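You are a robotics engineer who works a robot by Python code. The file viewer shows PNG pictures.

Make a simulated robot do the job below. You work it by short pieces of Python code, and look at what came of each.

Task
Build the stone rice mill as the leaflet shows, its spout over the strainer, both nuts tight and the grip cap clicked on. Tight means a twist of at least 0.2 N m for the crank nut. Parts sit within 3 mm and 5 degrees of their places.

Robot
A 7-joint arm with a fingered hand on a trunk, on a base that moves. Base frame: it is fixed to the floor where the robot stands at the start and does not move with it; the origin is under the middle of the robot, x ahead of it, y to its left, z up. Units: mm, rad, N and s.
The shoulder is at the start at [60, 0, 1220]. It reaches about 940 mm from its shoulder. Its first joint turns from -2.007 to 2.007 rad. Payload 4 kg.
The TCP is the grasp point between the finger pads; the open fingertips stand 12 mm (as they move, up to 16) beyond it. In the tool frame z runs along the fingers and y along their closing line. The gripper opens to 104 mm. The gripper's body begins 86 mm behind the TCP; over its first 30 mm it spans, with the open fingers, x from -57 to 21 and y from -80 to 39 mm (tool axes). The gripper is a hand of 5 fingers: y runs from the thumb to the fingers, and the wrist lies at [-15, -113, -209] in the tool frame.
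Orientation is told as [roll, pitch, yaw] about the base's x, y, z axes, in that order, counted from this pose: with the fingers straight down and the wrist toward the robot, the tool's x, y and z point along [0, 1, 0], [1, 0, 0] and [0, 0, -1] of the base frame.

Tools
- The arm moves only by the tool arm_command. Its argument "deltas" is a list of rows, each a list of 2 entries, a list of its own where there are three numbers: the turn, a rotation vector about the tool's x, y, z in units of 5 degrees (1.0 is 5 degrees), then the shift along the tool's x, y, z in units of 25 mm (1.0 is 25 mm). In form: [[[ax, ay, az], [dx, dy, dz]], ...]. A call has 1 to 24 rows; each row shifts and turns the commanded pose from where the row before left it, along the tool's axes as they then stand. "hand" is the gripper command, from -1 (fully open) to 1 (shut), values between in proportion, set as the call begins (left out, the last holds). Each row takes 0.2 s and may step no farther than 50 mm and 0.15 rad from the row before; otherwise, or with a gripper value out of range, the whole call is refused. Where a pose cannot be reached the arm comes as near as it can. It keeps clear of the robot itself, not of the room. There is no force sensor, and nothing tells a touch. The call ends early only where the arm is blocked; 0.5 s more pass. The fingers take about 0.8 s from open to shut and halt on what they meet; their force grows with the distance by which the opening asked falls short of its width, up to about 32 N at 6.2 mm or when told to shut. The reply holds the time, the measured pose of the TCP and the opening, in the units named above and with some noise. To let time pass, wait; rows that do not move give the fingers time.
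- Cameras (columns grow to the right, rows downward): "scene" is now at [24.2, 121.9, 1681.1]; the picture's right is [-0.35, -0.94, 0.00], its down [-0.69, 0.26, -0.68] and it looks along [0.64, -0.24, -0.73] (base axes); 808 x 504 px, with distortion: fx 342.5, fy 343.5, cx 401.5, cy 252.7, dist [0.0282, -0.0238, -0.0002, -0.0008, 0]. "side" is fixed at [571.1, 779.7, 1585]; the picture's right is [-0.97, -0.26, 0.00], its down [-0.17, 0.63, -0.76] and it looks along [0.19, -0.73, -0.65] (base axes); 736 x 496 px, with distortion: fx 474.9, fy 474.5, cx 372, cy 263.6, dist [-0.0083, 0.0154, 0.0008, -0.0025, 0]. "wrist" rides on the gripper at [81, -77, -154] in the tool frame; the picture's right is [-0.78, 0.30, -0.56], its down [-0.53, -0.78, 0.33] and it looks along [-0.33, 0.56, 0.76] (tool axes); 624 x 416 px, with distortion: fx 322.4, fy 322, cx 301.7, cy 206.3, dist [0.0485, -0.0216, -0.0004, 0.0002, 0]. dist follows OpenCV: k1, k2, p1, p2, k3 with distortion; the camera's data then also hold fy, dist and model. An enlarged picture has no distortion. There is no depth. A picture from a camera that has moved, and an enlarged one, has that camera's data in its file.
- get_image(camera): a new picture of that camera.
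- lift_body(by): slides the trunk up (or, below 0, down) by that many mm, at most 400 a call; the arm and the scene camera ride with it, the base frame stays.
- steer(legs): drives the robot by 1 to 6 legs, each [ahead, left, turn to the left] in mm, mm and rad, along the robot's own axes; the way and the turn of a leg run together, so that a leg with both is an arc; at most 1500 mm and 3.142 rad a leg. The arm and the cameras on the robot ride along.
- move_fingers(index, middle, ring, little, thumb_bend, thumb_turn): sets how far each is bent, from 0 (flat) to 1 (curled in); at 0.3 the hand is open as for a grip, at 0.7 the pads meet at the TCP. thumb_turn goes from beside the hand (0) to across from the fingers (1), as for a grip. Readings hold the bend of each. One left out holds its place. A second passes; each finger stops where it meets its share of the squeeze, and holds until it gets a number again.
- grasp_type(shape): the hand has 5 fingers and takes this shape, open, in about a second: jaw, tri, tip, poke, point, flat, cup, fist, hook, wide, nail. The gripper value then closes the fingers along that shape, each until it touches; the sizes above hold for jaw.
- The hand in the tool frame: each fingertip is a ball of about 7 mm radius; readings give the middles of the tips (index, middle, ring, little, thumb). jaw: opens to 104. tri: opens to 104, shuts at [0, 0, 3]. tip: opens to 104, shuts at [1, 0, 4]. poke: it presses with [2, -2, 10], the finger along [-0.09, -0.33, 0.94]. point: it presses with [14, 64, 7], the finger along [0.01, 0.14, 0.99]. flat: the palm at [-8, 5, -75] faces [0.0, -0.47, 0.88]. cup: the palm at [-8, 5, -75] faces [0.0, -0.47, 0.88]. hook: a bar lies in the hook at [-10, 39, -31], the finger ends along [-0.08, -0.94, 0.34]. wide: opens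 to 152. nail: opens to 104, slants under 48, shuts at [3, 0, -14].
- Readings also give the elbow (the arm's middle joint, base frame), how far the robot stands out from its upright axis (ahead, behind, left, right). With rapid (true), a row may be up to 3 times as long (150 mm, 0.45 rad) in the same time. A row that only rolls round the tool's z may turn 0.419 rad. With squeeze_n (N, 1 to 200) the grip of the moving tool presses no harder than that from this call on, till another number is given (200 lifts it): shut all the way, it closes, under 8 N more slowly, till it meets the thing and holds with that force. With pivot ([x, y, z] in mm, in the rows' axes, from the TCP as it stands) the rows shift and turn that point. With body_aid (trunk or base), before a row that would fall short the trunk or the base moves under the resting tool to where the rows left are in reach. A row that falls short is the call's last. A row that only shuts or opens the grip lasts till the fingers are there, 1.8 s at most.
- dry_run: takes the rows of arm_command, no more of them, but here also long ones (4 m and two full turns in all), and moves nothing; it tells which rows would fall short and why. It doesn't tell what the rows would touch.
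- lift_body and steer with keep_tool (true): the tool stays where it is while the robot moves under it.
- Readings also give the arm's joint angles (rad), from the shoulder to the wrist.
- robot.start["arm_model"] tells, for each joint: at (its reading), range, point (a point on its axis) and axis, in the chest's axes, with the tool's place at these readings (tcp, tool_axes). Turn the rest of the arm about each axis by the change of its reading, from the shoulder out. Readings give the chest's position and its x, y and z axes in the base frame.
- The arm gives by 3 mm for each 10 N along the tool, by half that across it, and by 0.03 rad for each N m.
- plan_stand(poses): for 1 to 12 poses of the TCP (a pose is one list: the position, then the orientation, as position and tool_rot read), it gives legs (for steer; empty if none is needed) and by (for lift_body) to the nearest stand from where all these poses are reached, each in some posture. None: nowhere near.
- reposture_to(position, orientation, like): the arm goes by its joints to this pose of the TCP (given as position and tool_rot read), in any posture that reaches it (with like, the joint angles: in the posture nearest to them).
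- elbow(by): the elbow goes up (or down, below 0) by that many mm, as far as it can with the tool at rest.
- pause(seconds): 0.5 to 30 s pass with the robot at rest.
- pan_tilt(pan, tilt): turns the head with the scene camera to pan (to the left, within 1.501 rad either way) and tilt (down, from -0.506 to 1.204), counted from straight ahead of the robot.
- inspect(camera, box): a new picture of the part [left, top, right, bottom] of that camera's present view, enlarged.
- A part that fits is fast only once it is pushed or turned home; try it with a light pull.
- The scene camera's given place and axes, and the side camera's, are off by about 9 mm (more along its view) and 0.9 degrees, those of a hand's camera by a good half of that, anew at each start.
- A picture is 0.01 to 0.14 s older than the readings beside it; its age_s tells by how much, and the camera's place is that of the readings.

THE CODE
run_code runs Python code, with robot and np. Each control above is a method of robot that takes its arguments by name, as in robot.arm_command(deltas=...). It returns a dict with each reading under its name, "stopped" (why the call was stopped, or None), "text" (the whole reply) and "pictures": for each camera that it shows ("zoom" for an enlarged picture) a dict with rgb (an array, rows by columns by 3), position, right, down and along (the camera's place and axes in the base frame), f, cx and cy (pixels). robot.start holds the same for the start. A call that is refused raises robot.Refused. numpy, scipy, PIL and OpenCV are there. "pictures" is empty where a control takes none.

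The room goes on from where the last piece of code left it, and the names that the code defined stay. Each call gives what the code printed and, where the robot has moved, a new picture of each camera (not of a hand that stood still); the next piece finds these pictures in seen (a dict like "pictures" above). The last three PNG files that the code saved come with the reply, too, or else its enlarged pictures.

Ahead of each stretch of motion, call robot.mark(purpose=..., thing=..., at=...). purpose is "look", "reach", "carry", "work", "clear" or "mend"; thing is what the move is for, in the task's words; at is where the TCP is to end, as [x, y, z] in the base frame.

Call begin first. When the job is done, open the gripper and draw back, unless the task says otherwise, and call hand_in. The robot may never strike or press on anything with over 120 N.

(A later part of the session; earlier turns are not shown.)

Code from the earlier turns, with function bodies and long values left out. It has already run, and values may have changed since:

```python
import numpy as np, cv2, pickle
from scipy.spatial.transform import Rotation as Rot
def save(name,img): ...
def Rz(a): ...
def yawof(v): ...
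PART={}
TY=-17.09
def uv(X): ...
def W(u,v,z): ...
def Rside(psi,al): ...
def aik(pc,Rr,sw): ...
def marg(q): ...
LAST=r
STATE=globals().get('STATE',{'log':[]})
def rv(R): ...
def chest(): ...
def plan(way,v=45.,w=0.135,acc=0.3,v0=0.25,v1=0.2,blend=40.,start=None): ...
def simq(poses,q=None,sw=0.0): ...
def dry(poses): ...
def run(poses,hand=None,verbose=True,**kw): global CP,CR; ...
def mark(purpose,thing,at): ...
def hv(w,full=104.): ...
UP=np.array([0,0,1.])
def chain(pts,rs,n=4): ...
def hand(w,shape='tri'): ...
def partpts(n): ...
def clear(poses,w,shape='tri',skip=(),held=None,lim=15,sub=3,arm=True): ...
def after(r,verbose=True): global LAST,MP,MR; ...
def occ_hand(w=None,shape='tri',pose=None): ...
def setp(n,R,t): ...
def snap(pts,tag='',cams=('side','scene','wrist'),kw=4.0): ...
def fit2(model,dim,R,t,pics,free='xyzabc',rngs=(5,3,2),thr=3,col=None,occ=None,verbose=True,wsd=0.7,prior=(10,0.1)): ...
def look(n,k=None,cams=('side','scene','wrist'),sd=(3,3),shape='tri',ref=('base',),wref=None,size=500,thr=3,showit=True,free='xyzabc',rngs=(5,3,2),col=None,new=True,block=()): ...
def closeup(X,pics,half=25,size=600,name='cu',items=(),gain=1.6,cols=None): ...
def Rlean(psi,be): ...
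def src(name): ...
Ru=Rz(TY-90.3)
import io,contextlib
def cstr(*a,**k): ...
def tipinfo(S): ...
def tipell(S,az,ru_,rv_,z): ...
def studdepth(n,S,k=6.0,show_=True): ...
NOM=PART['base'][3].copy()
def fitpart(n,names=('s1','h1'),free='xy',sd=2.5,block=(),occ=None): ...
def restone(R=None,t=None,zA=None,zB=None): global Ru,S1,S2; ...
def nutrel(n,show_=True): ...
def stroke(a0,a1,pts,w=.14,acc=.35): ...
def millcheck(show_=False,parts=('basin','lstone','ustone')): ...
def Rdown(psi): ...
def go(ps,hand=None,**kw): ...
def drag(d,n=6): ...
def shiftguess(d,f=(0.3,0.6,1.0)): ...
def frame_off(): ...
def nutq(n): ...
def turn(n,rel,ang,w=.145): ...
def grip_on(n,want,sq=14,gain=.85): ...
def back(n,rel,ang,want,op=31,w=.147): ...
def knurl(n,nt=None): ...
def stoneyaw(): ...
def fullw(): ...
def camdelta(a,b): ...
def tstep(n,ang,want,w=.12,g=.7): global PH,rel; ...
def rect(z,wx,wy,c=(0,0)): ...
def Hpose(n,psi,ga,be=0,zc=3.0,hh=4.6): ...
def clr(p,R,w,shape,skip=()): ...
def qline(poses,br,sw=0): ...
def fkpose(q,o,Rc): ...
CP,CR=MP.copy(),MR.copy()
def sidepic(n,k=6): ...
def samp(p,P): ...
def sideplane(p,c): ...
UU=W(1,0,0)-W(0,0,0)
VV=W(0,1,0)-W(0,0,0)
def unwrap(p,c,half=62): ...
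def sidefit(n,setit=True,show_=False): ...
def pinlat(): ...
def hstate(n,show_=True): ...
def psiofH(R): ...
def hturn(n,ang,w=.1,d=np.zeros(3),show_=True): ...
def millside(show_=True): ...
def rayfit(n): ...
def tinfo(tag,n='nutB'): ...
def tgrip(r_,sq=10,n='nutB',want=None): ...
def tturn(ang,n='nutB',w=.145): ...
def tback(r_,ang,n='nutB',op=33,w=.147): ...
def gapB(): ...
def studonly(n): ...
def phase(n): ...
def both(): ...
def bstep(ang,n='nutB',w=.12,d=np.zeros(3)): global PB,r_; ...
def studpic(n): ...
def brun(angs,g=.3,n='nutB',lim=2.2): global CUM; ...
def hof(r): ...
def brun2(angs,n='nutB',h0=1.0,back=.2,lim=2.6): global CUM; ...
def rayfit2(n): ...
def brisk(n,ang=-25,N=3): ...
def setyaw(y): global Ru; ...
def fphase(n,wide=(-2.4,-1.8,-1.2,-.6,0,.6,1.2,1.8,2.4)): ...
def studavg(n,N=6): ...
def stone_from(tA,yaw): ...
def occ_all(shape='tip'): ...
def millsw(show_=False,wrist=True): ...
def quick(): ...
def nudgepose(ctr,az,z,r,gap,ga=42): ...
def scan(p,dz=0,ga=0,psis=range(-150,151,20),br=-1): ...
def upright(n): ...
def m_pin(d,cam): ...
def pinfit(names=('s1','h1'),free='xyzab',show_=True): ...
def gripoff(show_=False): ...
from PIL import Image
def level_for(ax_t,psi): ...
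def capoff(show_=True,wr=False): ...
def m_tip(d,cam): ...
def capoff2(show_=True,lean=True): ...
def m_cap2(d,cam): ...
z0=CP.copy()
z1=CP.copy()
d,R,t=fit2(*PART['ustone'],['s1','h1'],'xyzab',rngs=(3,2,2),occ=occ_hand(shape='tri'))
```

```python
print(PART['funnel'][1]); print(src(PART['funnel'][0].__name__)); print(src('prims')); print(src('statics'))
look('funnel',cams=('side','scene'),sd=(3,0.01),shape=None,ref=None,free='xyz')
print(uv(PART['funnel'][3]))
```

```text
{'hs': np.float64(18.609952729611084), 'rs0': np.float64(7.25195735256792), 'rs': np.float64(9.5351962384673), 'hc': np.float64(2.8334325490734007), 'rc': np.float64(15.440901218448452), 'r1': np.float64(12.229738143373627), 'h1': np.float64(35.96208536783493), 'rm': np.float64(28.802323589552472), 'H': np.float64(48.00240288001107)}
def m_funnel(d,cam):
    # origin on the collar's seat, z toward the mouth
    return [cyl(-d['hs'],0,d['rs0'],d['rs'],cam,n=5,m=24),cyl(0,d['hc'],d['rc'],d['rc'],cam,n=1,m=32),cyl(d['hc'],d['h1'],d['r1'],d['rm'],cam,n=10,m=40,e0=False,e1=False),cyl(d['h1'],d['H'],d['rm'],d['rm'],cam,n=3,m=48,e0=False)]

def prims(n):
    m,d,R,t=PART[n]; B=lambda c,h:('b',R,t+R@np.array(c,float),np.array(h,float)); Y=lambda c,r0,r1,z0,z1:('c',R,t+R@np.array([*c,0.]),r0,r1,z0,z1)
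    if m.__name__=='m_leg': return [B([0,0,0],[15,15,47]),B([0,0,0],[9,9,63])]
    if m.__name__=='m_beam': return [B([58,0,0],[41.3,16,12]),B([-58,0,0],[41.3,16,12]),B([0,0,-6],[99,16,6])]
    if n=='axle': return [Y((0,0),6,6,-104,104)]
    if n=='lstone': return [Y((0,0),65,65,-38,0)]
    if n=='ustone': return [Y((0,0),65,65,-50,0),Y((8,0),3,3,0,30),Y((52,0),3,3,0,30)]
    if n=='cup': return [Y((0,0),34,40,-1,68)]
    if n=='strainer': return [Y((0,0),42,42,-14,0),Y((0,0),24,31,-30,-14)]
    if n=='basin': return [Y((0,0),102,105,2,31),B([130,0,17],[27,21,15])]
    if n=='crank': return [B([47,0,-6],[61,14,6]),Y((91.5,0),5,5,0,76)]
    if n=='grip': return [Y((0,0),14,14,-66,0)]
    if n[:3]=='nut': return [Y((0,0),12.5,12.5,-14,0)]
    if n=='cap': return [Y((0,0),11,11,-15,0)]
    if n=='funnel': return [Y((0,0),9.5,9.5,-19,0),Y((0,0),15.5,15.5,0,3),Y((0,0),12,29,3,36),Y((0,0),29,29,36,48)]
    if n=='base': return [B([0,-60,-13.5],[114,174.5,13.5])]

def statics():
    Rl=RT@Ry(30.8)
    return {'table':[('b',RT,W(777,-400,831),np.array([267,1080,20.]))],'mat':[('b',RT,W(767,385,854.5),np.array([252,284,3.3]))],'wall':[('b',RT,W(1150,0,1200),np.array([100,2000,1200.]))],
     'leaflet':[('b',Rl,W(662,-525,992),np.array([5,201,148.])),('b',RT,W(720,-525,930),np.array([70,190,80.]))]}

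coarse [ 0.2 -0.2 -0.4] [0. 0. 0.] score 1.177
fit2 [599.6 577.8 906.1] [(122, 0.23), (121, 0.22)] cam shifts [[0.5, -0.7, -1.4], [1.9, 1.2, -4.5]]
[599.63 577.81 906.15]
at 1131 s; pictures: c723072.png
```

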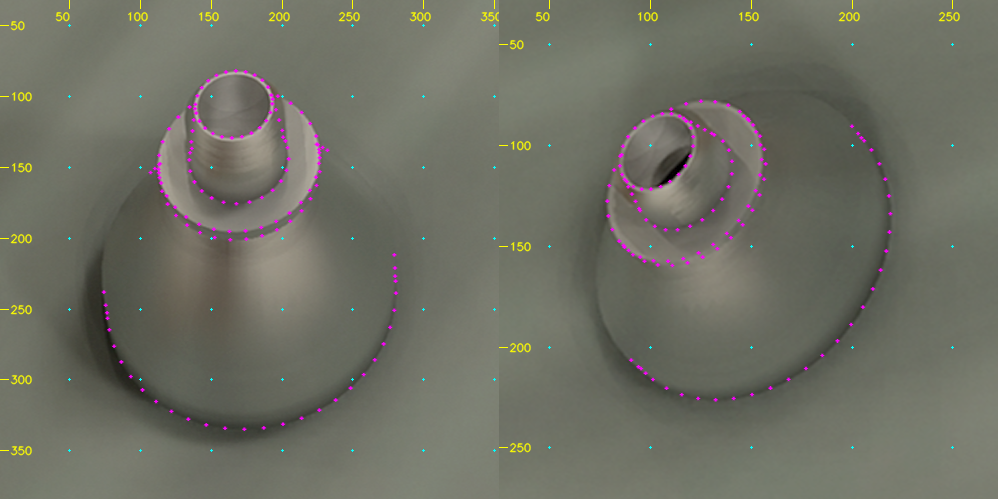

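```python
a=CP-UP*3.6; b=a+UU*4.5+VV*.5
mark('work','crank',b)
go([(CP-UP*2,CR),(a,CR),(a+(b-a)*.33,CR),(a+(b-a)*.66,CR),(b,CR)])
mark('clear','grip cap',b+UP*40)
run([(CP,CR)],hand=hv(60,102),squeeze_n=200); STATE['held']=None
millcheck(False)
setp('grip',np.eye(3),PART['ustone'][3]+Ru@[100.7,0,0]+UP*77.8); setp('cap',np.eye(3),PART['grip'][3]+UP*17)
print(uv(PART['grip'][3]-NOM))
def hookpose(c,phi,psi,be,gap,z=1083,w=102):
    R=Rlean(psi,be); b=c+Rz(TY+phi)@[64.5+7+gap,0,0]; b[2]=z
    return b-R@[0,7+w/2+1,3.5],R
c=PART['ustone'][3]
for be in(-20,-25,-30):
  for psi in(0,-10):
    p,R=hookpose(c,3,psi,be,3); print(be,psi,uv(p-NOM).round(0),end=' '); clear([(p,R)],102,'tri',lim=25); print(simq([(p,R)]).round(2))
```

```text
t 1132.2 stopped None | tcp [ 671.  -184.  1182.9] err [-1.4 -3.  -1.3] [ 0.8 -0.5 -0.9] rot [-0.11  0.38  0.13] | w 8.2 q [ 1.57  1.22  1.11  1.29 -0.35  0.94 -1.35] cz 1373.2
t 1133.8 stopped None | tcp [ 674.1 -181.5 1186.3] err [ 1.6 -0.6  2.1] [3.2 0.4 0.4] rot [-0.14  0.14  0.38] | w 63.7 q [ 1.57  1.22  1.11  1.29 -0.35  0.94 -1.35] cz 1372.2
basin [  0.9   0.2 996.5] yaw -89.2 lean [0. 0.]  [(297, 0.3), (317, 0.2)] cam shifts [[0.8, -2.0, -1.1], [1.4, -1.3, -2.9]]
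lstone [   0.8    0.8 1043.9] yaw 17.1 lean [0. 0.]  [(105, 0.38), (118, 0.31)] cam shifts [[1.9, -5.0, -2.7], [1.7, -1.6, -3.2]]
ustone [   3.1   -0.5 1095. ] yaw -90.9 lean [0. 0.]  [(177, 0.31), (183, 0.22)] cam shifts [[2.1, -5.4, -2.6], [1.9, -1.8, -3.4]]
[   1.53 -101.14 1172.8 ]
-20 0 [  23.    3. 1106.] clear: ustone/index 1.1@0, ustone/middle 1.3@0, nutA/thumb 12.4@0, ustone/thumb 17.8@0, nutA/ring 19.4@0, crank/thumb 19.8@0, nutB/little 23.4@0, ustone/ring 24.2@0, crank/ring 24.5@0 of 1
[[ 0.64  0.85 -0.    1.56  0.36  0.52 -0.92]]
-20 -10 [  24.   13. 1106.] clear: ustone/middle -0.3@0, ustone/index 2.7@0, nutA/ring 13.7@0, nutA/thumb 20.3@0, nutB/little 20.5@0, ustone/thumb 20.7@0, crank/ring 21.9@0, nutA/little 21.9@0, ustone/ring 21.9@0, crank/thumb 23.6@0 of 1
[[ 0.62  0.83 -0.    1.6   0.28  0.45 -0.67]]
-25 0 [  26.    3. 1111.] clear: ustone/middle 1.2@0, ustone/index 2.1@0, nutA/thumb 15.2@0, ustone/thumb 19.7@0, crank/thumb 24.1@0, nutA/ring 24.3@0 of 1
[[ 0.62  0.87 -0.    1.48  0.2   0.62 -0.76]]
-25 -10 [  26.   12. 1111.] clear: ustone/middle -0.4@0, ustone/index 3.6@0, nutA/ring 18.9@0, nutA/thumb 22.4@0 of 1
[[ 0.6   0.86 -0.    1.52  0.15  0.58 -0.53]]
-30 0 [  28.    3. 1116.] clear: ustone/middle 1.2@0, ustone/index 2.6@0, nutA/thumb 18.5@0, ustone/thumb 22.4@0 of 1
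[[ 0.59  0.9  -0.    1.4   0.1   0.74 -0.65]]
-30 -10 [  29.   12. 1116.] clear: ustone/middle -0.4@0, ustone/index 4.2@0, nutA/ring 24.3@0 of 1
[[ 0.58  0.89 -0.    1.43  0.07  0.71 -0.45]]
at 1134 s; pictures: scene, wrist, side, 6934_zoom.png, 6935_zoom.png, 6936_zoom.png
```

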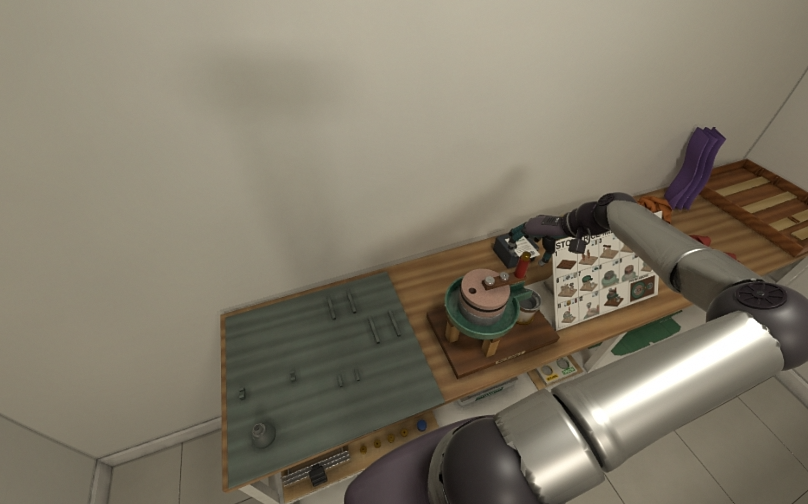

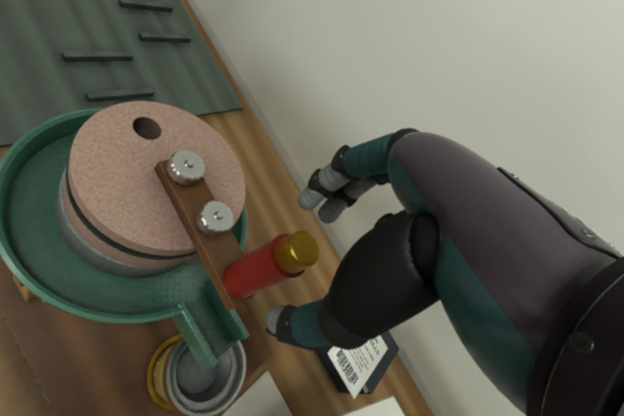

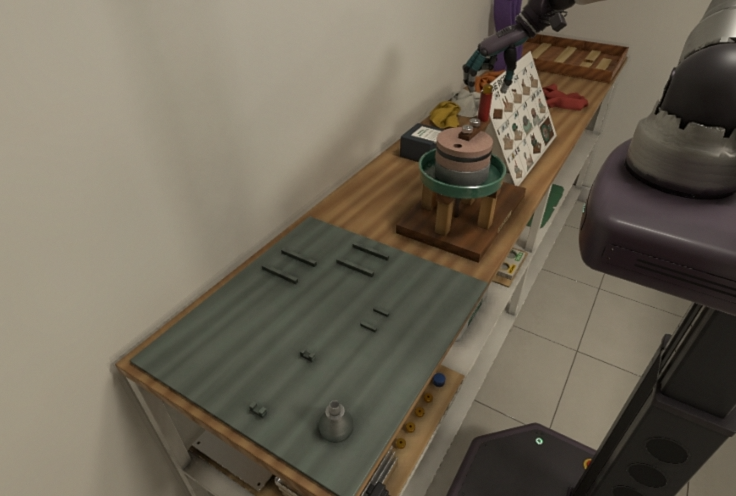

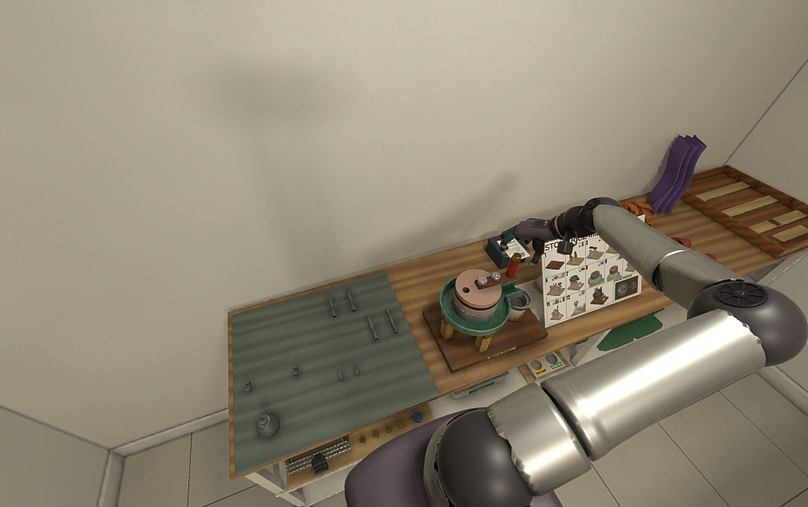

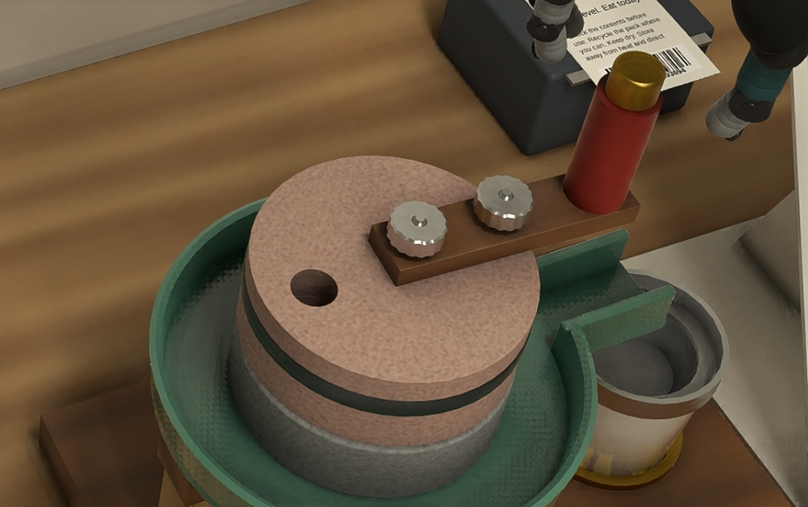

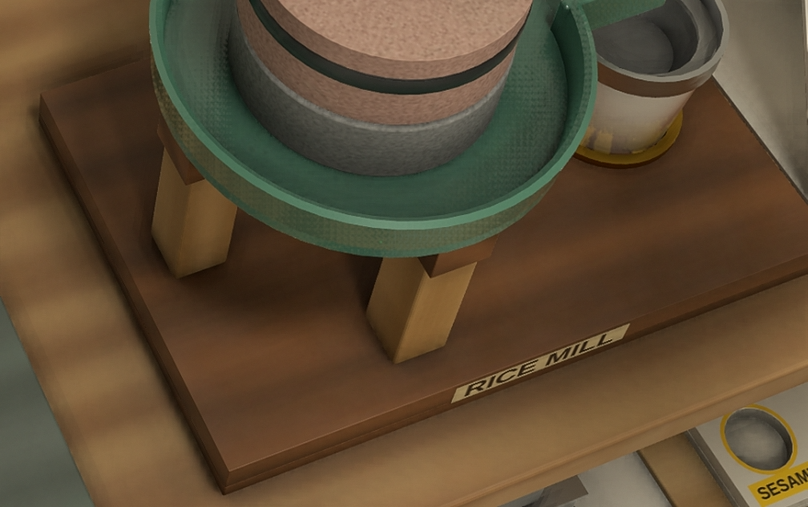

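```python
p,R=hookpose(c,0,0,-25,6.5,z=1082)
way=[(CP+UP*42,CR,15),(p+UP*105+UU*5-VV*15,Rlean(10,-15),35),(p+UP*35+UU*3,R,15),(p,R)]
ps=plan(way,v=32,w=.12)
print(len(ps)); clear(ps,102,'tri',lim=25); clear(ps,64,'tri',lim=25); print(dry(ps)); print(simq(ps)[::2].round(2))
```

```text
11
clear: ustone/index 5.1@10, ustone/middle 5.2@10, nutA/thumb 11.0@10, ustone/thumb 15.6@10, crank/thumb 21.3@10 of 11
clear: ustone/middle -11.9@10, ustone/index -11.5@10, nutA/thumb -5.6@10, ustone/thumb 1.0@10, crank/thumb 9.6@10, cap/index 17.8@0, cap/middle 18.9@0, grip/index 24.2@0, grip/middle 24.7@0, cap/thumb 25.0@0 of 11
every row is in reach
fingertips at the last pose, as now bent (base frame): [[685.0, -279.0, 1090.0], [680.0, -295.0, 1090.0], [660.0, -307.0, 1164.0], [659.0, -318.0, 1170.0], [616.0, -268.0, 1124.0]]
[[ 1.    0.88 -0.    1.3   0.84  1.1  -2.01]
 [ 0.94  0.78 -0.    1.36  0.78  1.03 -1.85]
 [ 0.81  0.7  -0.    1.46  0.62  0.84 -1.5 ]
 [ 0.68  0.71 -0.    1.49  0.38  0.74 -1.06]
 [ 0.62  0.83 -0.    1.46  0.19  0.69 -0.75]
 [ 0.62  0.89 -0.    1.46  0.2   0.63 -0.76]]
at 1134 s; pictures: scene, wrist, side
```

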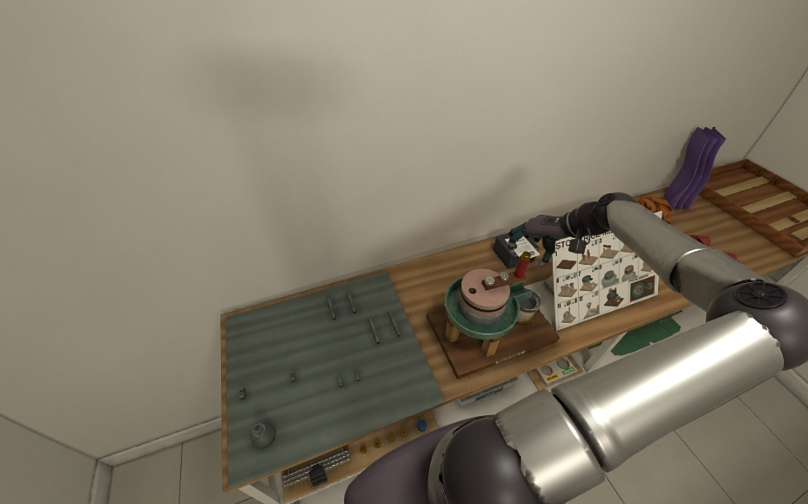

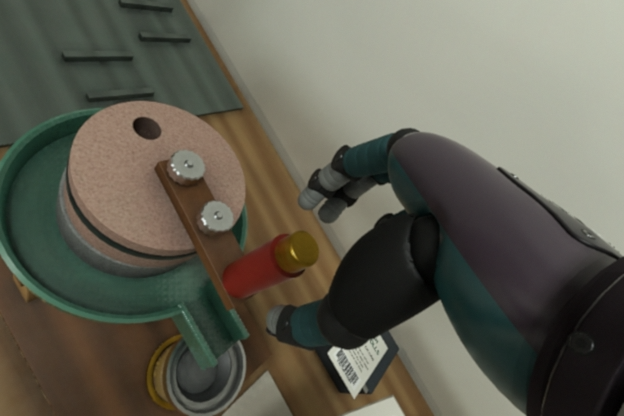

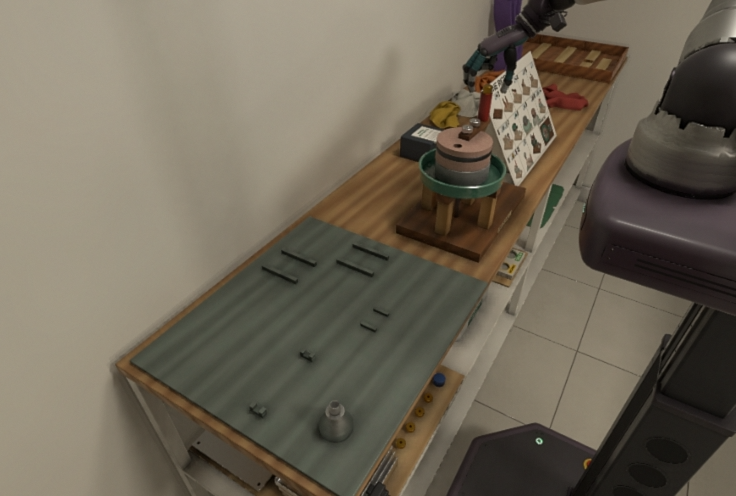

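```python
mark('reach','upper stone',p)
go(ps,hand=-1)
def tipsgap():
    T=np.array(LAST['fingertips'])@MR.T+MP; c=PART['ustone'][3]
    return [(uv(t-c).round(1).tolist(),round(np.linalg.norm((t-c)[:2])-71.5,1)) for t in T[[0,1,4]]]
print(tipsgap())
snap(np.vstack([partpts('ustone'),[MP+UP*40]]),'1',('side','scene'))
save('hk1',closeup(c+UU*40,['s1','h1'],70,700,None,['ustone'],gain=1.3))
```

```text
t 1136.6 stopped None | tcp [ 703.4  -74.4 1110.8] err [0.5 1.5 0.7] [0.9 1.3 0.3] rot [0.15 0.06 0.41] | w 94.7 q [ 0.98  0.96  0.55  1.46 -0.51  0.68 -0.29] cz 1371.2
[([77.3, 10.8, -11.8], np.float64(6.6)), ([78.3, -6.6, -13.3], np.float64(7.1)), ([-26.7, 1.1, 40.4], np.float64(-44.8))]
at 1140 s; pictures: scene, wrist, side, hk1.png
```

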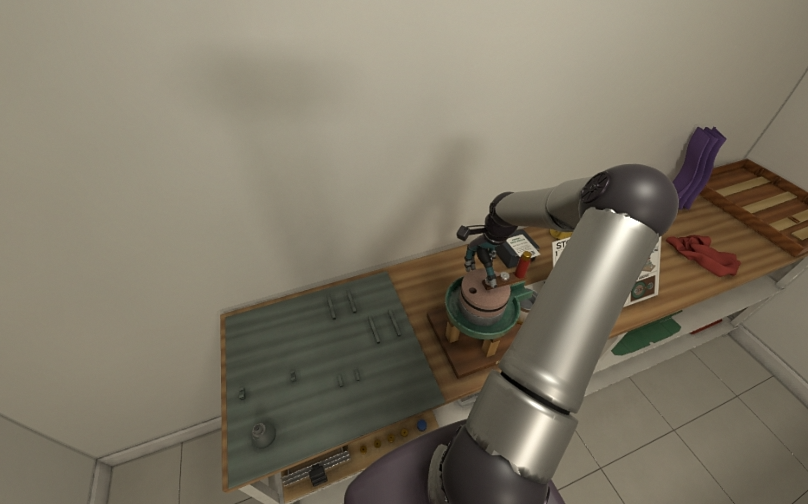

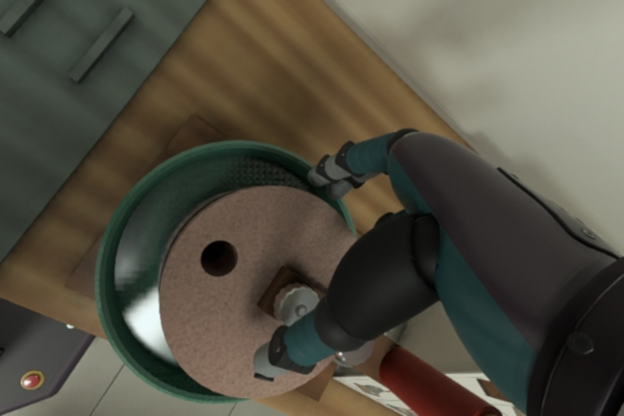

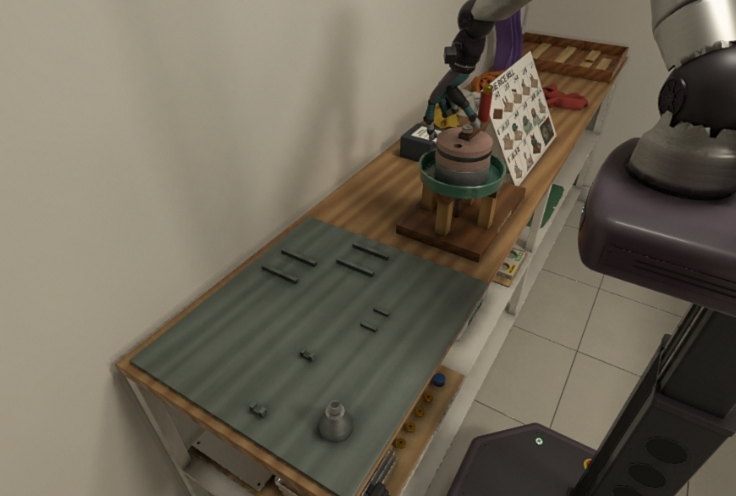

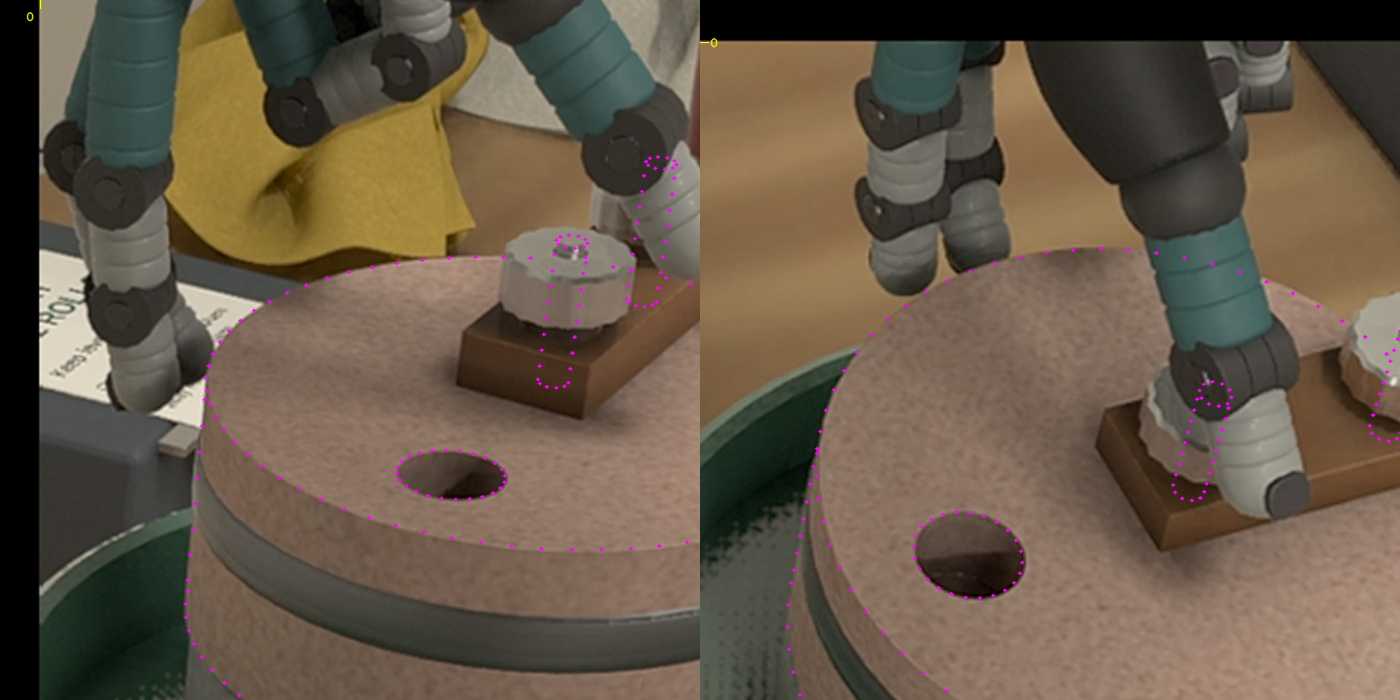

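```python
a=CP.copy(); mark('work','upper stone',a-UU*11)
go([(a-UU*k-UP*min(2,k/2),CR) for k in (2.5,5.2,7.5,9.3,11)])
def mc():
    with contextlib.redirect_stdout(io.StringIO()): millcheck(False)
    print('; '.join('%s %s %.1f'%(n,uv(PART[n][3]-NOM)[:2].round(1),(yawof(PART[n][2])[0]-TY+180)%360-180) for n in('basin','lstone','ustone')))
    frame_off()
    setp('grip',np.eye(3),PART['ustone'][3]+Ru@[100.7,0,0]+UP*77.8); setp('cap',np.eye(3),PART['grip'][3]+UP*17)
mc(); print(tipsgap())
Image.fromarray(np.zeros((8,8,3),np.uint8)).save('blank_a.png')
```

```text
t 1143.2 stopped None | tcp [ 696.5  -74.5 1109.2] err [4.6 1.4 1.1] [4.3 2.3 0.8] rot [ 0.2  -0.32  0.45] | w 95.0 q [ 1.01  0.95  0.57  1.5  -0.53  0.66 -0.28] cz 1370.2
basin [-0.1  0.1] -90.0; lstone [-0.3  0.5] 17.1; ustone [ 0.8 -0.5] -90.7
beamN [ 0.1 -0.9] lean [0. 0.]; beamF [ 1.3 -1.6] lean [0. 0.]; leg_far [-0.5 -0.4] lean [ 0.3 -0.6]; leg_left [0.2 0.3] lean [ 0.5 -0.8]
[([72.2, 10.9, -11.8], np.float64(1.5)), ([73.4, -6.7, -13.8], np.float64(2.2)), ([-31.4, 1.1, 38.4], np.float64(-40.1))]
at 1150 s; pictures: scene, wrist, side, blank_a.png
```

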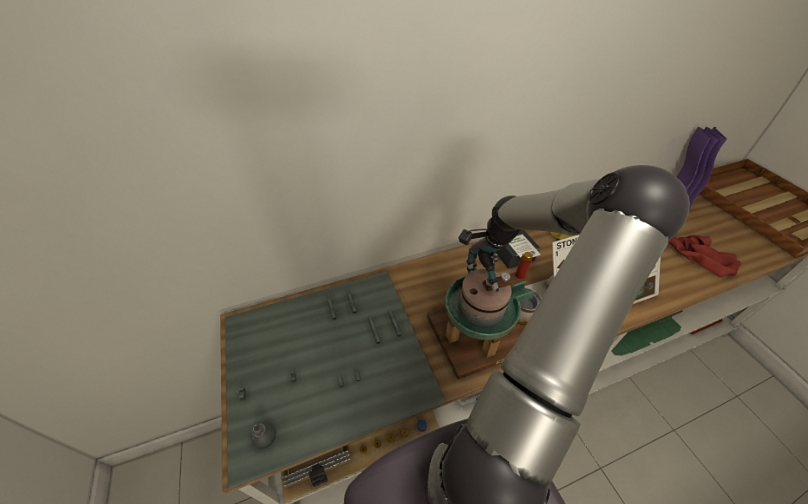

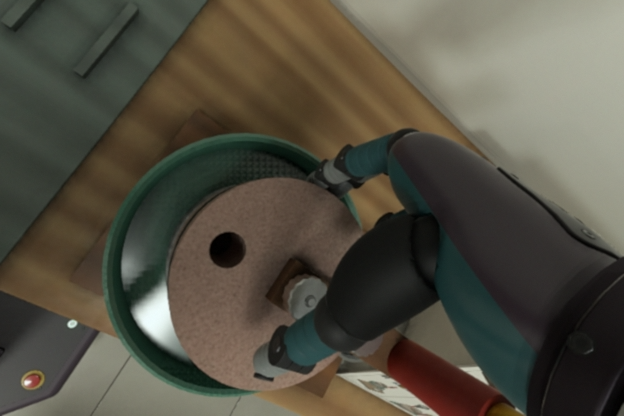

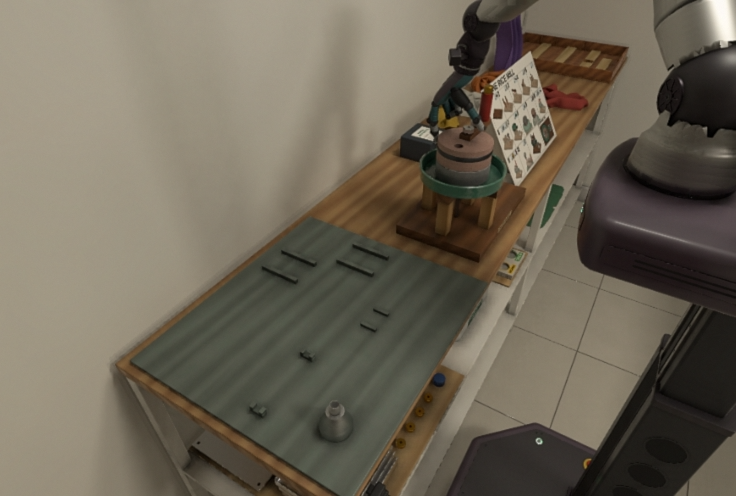

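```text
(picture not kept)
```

```python
a=CP.copy()
go([(a-UU*1.2,CR),(a-UU*1.2,CR)])
mark('clear','upper stone',a+UU*10+UP*30)
go(plan([(a+UU*9+UP*3,CR,6),(a+UU*10+UP*30,CR)],v=12),hand=hv(92,102))
mc()
Image.fromarray(np.zeros((8,8,3),np.uint8)).save('blank_b.png')
```

```text
t 1152.4 stopped None | tcp [ 694.9  -74.1 1107.5] err [ 4.1  1.8 -0.6] [5.2 2.6 0.4] rot [ 0.14 -0.36  0.37] | w 95.3 q [ 1.01  0.95  0.57  1.5  -0.53  0.66 -0.28] cz 1370.2
t 1155.3 stopped None | tcp [ 702.5  -74.  1137.3] err [ 0.5  1.9 -0.8] [-0.7  1.8 -0.9] rot [0.12 0.06 0.52] | w 91.2 q [ 1.    0.91  0.59  1.48 -0.51  0.73 -0.29] cz 1371.3
basin [-0.5  0.1] -89.7; lstone [-0.8  0.6] 17.1; ustone [ 0.4 -0.6] -90.5
beamN [-0.2 -0.9] lean [0. 0.]; beamF [ 0.9 -1.5] lean [0. 0.]; leg_far [-0.5 -0.5] lean [ 0.2 -0.5]; leg_left [-0.   0.5] lean [ 0.6 -1. ]
at 1155 s; pictures: scene, wrist, side, blank_b.png
```

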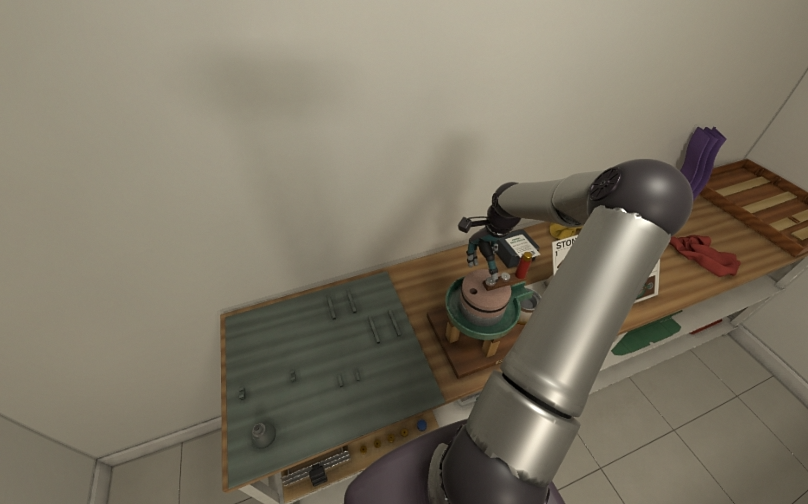

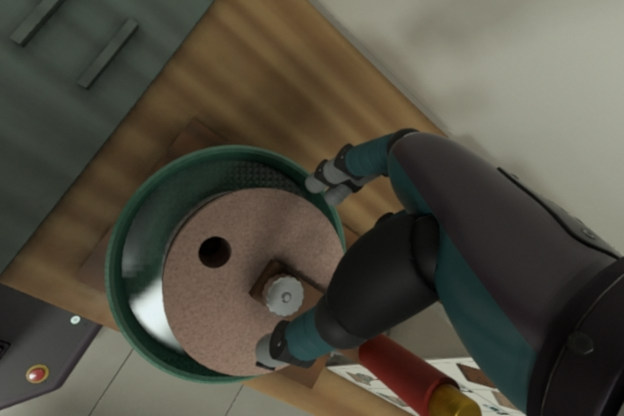

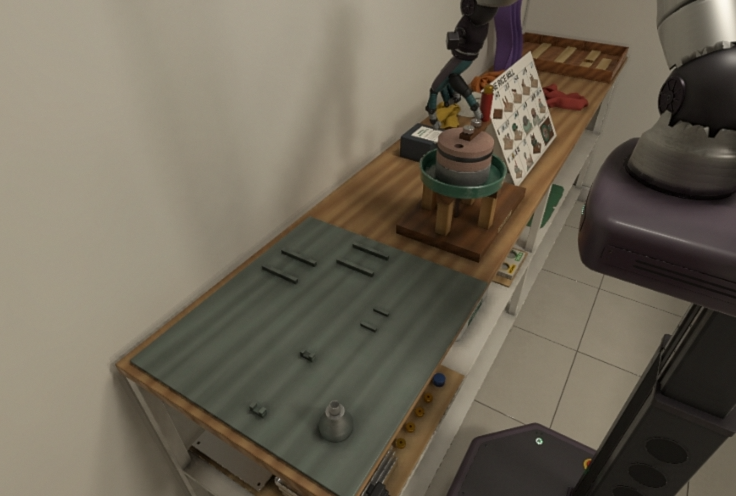

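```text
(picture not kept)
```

```python
_hand0=hand if '_hand0' not in globals() else _hand0
def hand(w,shape='tri'):
    if shape!='pin2': return _hand0(w,shape)
    S,N=_hand0(w,'tip'); k=~np.isin(N,['middle','ring','little']); S=S[k].tolist(); N=N[k].tolist()
    for n,b,tp in(('middle',(-10,36,-85),(-11,100,-33)),('ring',(-28,34,-82),(-32,96,-35)),('little',(-45,26,-82),(-52,78,-42))):
        b=np.array(b,float); tp=np.array(tp,float); m=(b+tp)/2+[0,4,-5]; s=chain([b,m,tp],[11,9.5,8]); S+=list(s); N+=[n]*len(s)
    return np.array(S,float),np.array(N)
FUN=PART['funnel'][3].copy()
def pickpose(psi,al,z=867.):
    R=Rside(psi,al)@Rz(180); b=FUN.copy(); b[2]=z; return b-R@[0,0,3.0],R
HOLE=PART['ustone'][3]+Ru@[-39.7,0,0]; print(uv(HOLE))
def placepose(psi,al,dz=0):
    R=Rside(psi,-al); b=HOLE+UP*(39.2+dz); return b-R@[0,0,3.0],R
o,Rc=chest()
def sols(p,R,dz=0,sw=0): return [q for q in aik(Rc.T@(p-o-UP*dz),Rc.T@R,sw) if q[1]>0]
for dz in(0,-150,-250):
    print('dz',dz)
    for psi in(-30,-15,0,15):
        p,R=pickpose(psi,20); print(' pick',psi,[(q.round(1).tolist(),round(marg(q),2)) for q in sols(p,R,dz)])
    for psi in(-90,-70,-50,-30,-10):
        p,R=placepose(psi,20); print(' place',psi,[(q.round(1).tolist(),round(marg(q),2)) for q in sols(p,R,dz)])
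for psi in(-30,-15,0,15): print(psi,end=' '); clear([pickpose(psi,20)],75,'pin2',lim=25)
for psi in(-90,-70,-50,-30,-10): print(psi,end=' '); clear([placepose(psi,20)],75,'pin2',lim=25,skip=('funnel',))
```

```text
[ 674.55  -36.39 1095.  ]
dz 0
 pick -30 [([-1.3, 1.8, 0.0, 1.2, -2.0, 1.2, 1.7], np.float64(0.69)), ([-1.3, 1.8, 0.0, 1.2, 1.2, -1.2, -1.5], np.float64(0.69))]
 pick -15 [([-1.2, 1.8, 0.0, 1.4, -2.4, 1.3, 1.8], np.float64(0.5)), ([-1.2, 1.8, 0.0, 1.4, 0.8, -1.3, -1.3], np.float64(0.69))]
 pick 0 [([-1.0, 1.8, 0.0, 1.5, -2.8, 1.4, 1.8], np.float64(0.09)), ([-1.0, 1.8, 0.0, 1.5, 0.4, -1.4, -1.3], np.float64(0.58))]
 pick 15 [([-0.9, 1.8, 0.0, 1.5, 3.1, 1.5, 1.8], np.float64(-0.21)), ([-0.9, 1.8, 0.0, 1.5, -0.1, -1.5, -1.4], np.float64(0.53))]
 place -90 [([0.1, 1.6, -0.0, 1.0, -1.2, 2.1, -1.9], np.float64(-0.09)), ([0.1, 1.6, -0.0, 1.0, 1.9, -2.1, 1.3], np.float64(-0.09))]
 place -70 [([0.1, 1.5, 0.0, 1.3, -1.4, 1.9, -1.7], np.float64(0.09)), ([0.1, 1.5, 0.0, 1.3, 1.8, -1.9, 1.5], np.float64(0.09))]
 place -50 [([0.1, 1.5, 0.0, 1.6, -1.7, 1.8, -1.4], np.float64(0.17)), ([0.1, 1.5, 0.0, 1.6, 1.5, -1.8, 1.7], np.float64(0.17))]
 place -30 [([0.2, 1.5, -0.0, 1.8, -2.1, 1.9, -1.2], np.float64(0.1)), ([0.2, 1.5, -0.0, 1.8, 1.1, -1.9, 1.9], np.float64(0.1))]
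 place -10 [([0.4, 1.5, -0.0, 1.9, -2.6, 2.1, -1.2], np.float64(-0.07)), ([0.4, 1.5, -0.0, 1.9, 0.5, -2.1, 1.9], np.float64(-0.07))]
dz -150
 pick -30 [([-1.3, 1.3, 0.0, 1.7, -2.0, 1.2, 1.7], np.float64(0.69)), ([-1.3, 1.3, 0.0, 1.7, 1.2, -1.2, -1.5], np.float64(0.69))]
 pick -15 [([-1.2, 1.3, 0.0, 1.8, -2.4, 1.3, 1.8], np.float64(0.5)), ([-1.2, 1.3, 0.0, 1.8, 0.8, -1.3, -1.3], np.float64(0.7))]
 pick 0 [([-1.1, 1.3, 0.0, 1.9, -2.8, 1.4, 1.8], np.float64(0.1)), ([-1.1, 1.3, 0.0, 1.9, 0.4, -1.4, -1.3], np.float64(0.59))]
 pick 15 [([-0.9, 1.4, 0.0, 2.0, 3.1, 1.5, 1.8], np.float64(-0.21)), ([-0.9, 1.4, 0.0, 2.0, -0.1, -1.5, -1.4], np.float64(0.53))]
 place -90 [([0.1, 1.2, -0.0, 1.3, -1.2, 2.1, -1.9], np.float64(-0.12)), ([0.1, 1.2, -0.0, 1.3, 1.9, -2.1, 1.2], np.float64(-0.12))]
 place -70 [([0.1, 1.1, -0.0, 1.6, -1.4, 1.9, -1.8], np.float64(0.07)), ([0.1, 1.1, -0.0, 1.6, 1.7, -1.9, 1.4], np.float64(0.07))]
 place -50 [([0.1, 1.1, -0.0, 1.9, -1.7, 1.8, -1.6], np.float64(0.18)), ([0.1, 1.1, -0.0, 1.9, 1.4, -1.8, 1.6], np.float64(0.18))]
 place -30 [([0.2, 1.0, -0.0, 2.1, -2.1, 1.8, -1.4], np.float64(0.16)), ([0.2, 1.0, -0.0, 2.1, 1.0, -1.8, 1.8], np.float64(0.16))]
 place -10 [([0.4, 1.1, -0.0, 2.2, -2.7, 2.0, -1.3], np.float64(0.05)), ([0.4, 1.1, -0.0, 2.2, 0.5, -2.0, 1.8], np.float64(0.05))]
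dz -250
 pick -30 [([-1.3, 1.1, 0.0, 1.8, -1.9, 1.2, 1.6], np.float64(0.69)), ([-1.3, 1.1, 0.0, 1.8, 1.2, -1.2, -1.6], np.float64(0.69))]
 pick -15 [([-1.2, 1.0, 0.0, 2.0, -2.3, 1.2, 1.7], np.float64(0.53)), ([-1.2, 1.0, 0.0, 2.0, 0.8, -1.2, -1.4], np.float64(0.64))]
 pick 0 [([-1.1, 1.0, 0.0, 2.1, -2.8, 1.3, 1.8], np.float64(0.11)), ([-1.1, 1.0, 0.0, 2.1, 0.4, -1.3, -1.4], np.float64(0.52))]
 pick 15 [([-0.9, 1.0, 0.0, 2.2, 3.1, 1.4, 1.8], np.float64(-0.21)), ([-0.9, 1.0, 0.0, 2.2, -0.1, -1.4, -1.4], np.float64(0.47))]
 place -90 [([0.1, 1.0, -0.0, 1.4, -1.3, 2.2, -2.1], np.float64(-0.15)), ([0.1, 1.0, -0.0, 1.4, 1.8, -2.2, 1.1], np.float64(-0.15))]
 place -70 [([0.1, 0.9, -0.0, 1.7, -1.5, 2.0, -1.9], np.float64(0.06)), ([0.1, 0.9, -0.0, 1.7, 1.7, -2.0, 1.2], np.float64(0.06))]
 place -50 [([0.1, 0.8, -0.0, 2.0, -1.8, 1.8, -1.7], np.float64(0.21)), ([0.1, 0.8, -0.0, 2.0, 1.4, -1.8, 1.4], np.float64(0.21))]
 place -30 [([0.2, 0.7, -0.0, 2.2, -2.1, 1.7, -1.6], np.float64(0.28)), ([0.2, 0.7, -0.0, 2.2, 1.0, -1.7, 1.6], np.float64(0.28))]
 place -10 [([0.4, 0.7, -0.0, 2.3, -2.7, 1.7, -1.4], np.float64(0.17)), ([0.4, 0.7, -0.0, 2.3, 0.5, -1.7, 1.7], np.float64(0.27))]
-30 clear: mat/index 1.1@0, mat/thumb 1.2@0, funnel/thumb 6.8@0, funnel/index 7.2@0, table/index 7.9@0, table/thumb 8.0@0, mat/palm 17.8@0, table/palm 24.6@0 of 1
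-15 clear: mat/index 1.1@0, mat/thumb 1.2@0, funnel/thumb 6.8@0, funnel/index 7.2@0, table/index 7.9@0, table/thumb 8.0@0, mat/palm 17.8@0, table/palm 24.6@0 of 1
0 clear: mat/index 1.1@0, mat/thumb 1.2@0, funnel/thumb 6.8@0, funnel/index 7.2@0, table/index 7.9@0, table/thumb 8.0@0, mat/palm 18.0@0, table/palm 24.6@0 of 1
15 clear: mat/index 1.1@0, mat/thumb 1.2@0, funnel/thumb 6.8@0, funnel/index 7.2@0, table/index 7.9@0, table/thumb 8.0@0, mat/palm 18.4@0, mat/middle 23.8@0, table/palm 24.6@0 of 1
-90 clear: basin/palm 18.5@0, ustone/thumb 21.8@0, basin/little 24.4@0 of 1
-70 clear: ustone/little 15.9@0, basin/palm 17.7@0, basin/little 24.3@0, ustone/thumb 24.9@0 of 1
-50 clear: ustone/little 2.6@0, ustone/ring 15.2@0, basin/palm 16.1@0, lstone/little 17.5@0, ustone/palm 21.0@0, nutA/index 22.3@0, lstone/palm 24.1@0, basin/little 24.3@0, ustone/middle 24.4@0, ustone/index 24.6@0 of 1
-30 clear: ustone/little -11.2@0, ustone/ring 1.5@0, nutA/index 10.3@0, ustone/palm 11.2@0, lstone/little 11.7@0, ustone/middle 12.0@0, basin/palm 13.8@0, lstone/palm 15.9@0, ustone/index 15.9@0, crank/index 21.9@0, basin/little 24.3@0 of 1
-10 clear: ustone/little -23.4@0, ustone/ring -11.3@0, ustone/palm -0.8@0, ustone/middle 1.0@0, nutA/index 3.5@0, ustone/index 4.5@0, lstone/palm 7.6@0, lstone/little 8.8@0, basin/palm 12.7@0, crank/index 16.7@0, crank/ring 18.4@0, ustone/thumb 23.3@0, basin/little 24.3@0, nutB/ring 24.4@0, crank/middle 24.5@0 of 1
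at 1155 s; pictures: none, as the robot has not moved
```

```python
for dz in(0,-150):
  for al in(10,15,20):
    for psi in(-75,-65,-55):
        p,R=placepose(psi,al); out=[]
        for sw in(-1.0,-.6,-.3,0,.3,.6,1.0):
            s=[q for q in sols(p,R,dz,sw) if q[5]>0]; out.append('  --  ' if not s else '%5.2f(q3 %4.1f)'%(marg(s[0]),s[0][2]))
        print(dz,al,psi,' '.join(out))
for al in(12,15,18): print(al,end=' '); clear([pickpose(-25,al)],75,'pin2',lim=25)
for psi in(-75,-65,-55): print(psi,end=' '); clear([placepose(psi,15)],75,'pin2',lim=25,skip=('funnel',))
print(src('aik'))
```

```text
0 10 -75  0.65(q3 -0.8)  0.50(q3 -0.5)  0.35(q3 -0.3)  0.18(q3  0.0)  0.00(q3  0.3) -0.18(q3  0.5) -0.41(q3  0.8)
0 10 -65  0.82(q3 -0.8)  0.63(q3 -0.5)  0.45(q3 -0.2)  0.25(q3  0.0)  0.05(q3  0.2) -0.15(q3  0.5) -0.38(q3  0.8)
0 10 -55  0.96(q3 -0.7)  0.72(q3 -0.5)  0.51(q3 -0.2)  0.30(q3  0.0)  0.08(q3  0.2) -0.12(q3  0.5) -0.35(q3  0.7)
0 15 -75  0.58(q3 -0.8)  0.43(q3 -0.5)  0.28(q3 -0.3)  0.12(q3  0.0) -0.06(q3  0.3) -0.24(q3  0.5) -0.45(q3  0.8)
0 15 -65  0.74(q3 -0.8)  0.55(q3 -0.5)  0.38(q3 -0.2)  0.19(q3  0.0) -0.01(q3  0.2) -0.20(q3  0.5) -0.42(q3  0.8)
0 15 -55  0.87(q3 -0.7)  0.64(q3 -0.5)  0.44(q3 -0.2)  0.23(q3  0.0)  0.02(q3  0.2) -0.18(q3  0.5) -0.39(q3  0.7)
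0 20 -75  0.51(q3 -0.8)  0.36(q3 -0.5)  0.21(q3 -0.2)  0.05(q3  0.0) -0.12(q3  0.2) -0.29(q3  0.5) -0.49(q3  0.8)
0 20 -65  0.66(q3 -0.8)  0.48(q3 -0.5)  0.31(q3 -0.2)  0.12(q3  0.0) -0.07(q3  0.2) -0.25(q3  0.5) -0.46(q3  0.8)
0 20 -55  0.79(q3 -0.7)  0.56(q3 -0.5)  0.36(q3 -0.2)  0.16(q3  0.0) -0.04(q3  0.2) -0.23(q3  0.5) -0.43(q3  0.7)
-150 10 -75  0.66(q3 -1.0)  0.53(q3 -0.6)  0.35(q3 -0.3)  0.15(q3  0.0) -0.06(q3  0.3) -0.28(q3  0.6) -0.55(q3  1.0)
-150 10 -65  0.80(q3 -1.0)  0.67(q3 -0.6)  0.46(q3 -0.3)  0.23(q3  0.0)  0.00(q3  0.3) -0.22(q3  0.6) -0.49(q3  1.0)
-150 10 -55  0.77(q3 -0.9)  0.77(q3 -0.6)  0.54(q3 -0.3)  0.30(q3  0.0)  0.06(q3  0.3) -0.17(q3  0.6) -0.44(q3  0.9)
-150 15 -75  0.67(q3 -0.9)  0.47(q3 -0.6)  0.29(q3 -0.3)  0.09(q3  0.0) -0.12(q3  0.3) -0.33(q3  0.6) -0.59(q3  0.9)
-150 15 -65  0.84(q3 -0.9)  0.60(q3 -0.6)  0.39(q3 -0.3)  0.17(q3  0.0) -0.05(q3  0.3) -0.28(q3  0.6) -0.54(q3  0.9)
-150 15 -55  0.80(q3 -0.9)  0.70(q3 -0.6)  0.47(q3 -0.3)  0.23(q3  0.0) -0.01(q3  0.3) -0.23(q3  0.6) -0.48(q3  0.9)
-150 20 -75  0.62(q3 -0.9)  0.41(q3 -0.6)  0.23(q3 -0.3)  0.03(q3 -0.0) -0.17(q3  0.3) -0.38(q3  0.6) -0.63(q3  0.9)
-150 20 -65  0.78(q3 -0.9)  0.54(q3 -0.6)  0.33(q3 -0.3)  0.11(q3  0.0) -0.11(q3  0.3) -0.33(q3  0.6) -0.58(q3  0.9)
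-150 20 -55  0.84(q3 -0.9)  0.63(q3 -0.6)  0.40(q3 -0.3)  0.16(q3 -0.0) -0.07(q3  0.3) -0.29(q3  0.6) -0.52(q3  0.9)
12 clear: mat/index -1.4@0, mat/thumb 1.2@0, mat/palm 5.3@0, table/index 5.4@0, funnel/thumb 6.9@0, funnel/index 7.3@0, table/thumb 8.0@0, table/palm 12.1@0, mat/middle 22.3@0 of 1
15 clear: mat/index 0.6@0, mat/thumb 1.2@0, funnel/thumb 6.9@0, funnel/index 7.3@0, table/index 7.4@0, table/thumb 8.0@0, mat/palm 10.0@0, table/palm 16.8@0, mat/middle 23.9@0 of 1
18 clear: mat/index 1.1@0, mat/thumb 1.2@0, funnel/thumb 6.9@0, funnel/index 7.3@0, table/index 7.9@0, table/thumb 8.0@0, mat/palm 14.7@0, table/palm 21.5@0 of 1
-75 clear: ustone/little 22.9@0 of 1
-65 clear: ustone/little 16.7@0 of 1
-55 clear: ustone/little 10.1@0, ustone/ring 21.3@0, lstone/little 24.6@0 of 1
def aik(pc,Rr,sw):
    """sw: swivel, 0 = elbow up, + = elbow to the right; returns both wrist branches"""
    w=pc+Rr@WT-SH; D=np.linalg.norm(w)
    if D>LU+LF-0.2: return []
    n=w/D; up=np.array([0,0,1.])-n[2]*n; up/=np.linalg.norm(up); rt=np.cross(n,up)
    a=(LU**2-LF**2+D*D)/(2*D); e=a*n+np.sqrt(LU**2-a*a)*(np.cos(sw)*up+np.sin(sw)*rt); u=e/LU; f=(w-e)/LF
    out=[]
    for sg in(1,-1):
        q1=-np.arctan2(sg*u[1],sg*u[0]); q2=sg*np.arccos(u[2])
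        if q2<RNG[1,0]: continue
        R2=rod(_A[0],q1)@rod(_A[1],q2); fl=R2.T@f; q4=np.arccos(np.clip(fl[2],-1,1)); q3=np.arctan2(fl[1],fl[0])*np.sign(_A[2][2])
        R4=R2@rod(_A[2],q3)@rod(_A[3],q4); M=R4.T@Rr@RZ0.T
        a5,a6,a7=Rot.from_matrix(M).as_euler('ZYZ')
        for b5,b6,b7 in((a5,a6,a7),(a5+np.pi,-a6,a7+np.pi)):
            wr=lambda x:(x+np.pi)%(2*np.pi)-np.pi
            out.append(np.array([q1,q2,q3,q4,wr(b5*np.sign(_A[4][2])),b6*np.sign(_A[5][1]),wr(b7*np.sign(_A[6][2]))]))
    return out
at 1155 s; pictures: none, as the robot has not moved
```

```python
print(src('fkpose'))
pp_,Rp=pickpose(-20,19)
hovp=pp_-Rp[:,2]*55+UP*12
Rm=Rot.from_rotvec(rv(Rp@CR.T)*.55).as_matrix()@CR
print(np.degrees(np.linalg.norm(rv(Rp@CR.T))))
way=[(CP+UP*55,CR,35),(W(640,330,1130),Rm,150),(hovp-Rp[:,2]*15+UP*60,Rp,40),(hovp,Rp)]
ps=plan(way,v=46,w=.135)
print(len(ps)); clear(ps,92,'tri',lim=45); print(dry(ps)); print(simq(ps)[::2].round(2))
```

```text
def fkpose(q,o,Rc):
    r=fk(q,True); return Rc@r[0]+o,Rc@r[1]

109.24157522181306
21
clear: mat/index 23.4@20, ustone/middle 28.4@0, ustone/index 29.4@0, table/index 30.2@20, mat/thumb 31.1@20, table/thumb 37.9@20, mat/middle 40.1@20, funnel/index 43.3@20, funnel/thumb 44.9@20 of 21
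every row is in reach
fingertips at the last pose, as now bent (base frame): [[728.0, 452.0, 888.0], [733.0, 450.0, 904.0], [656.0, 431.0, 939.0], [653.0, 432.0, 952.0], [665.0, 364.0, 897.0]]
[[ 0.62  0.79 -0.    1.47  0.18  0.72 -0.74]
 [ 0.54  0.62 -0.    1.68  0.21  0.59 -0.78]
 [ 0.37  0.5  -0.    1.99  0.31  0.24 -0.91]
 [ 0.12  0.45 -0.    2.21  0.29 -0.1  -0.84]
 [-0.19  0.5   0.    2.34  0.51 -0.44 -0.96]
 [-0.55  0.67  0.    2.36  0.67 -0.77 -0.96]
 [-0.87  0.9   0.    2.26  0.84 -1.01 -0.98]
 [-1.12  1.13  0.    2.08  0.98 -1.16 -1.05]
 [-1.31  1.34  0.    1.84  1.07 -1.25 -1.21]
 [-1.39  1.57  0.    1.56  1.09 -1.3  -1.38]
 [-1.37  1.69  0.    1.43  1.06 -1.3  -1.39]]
at 1155 s; pictures: scene, wrist, side
```

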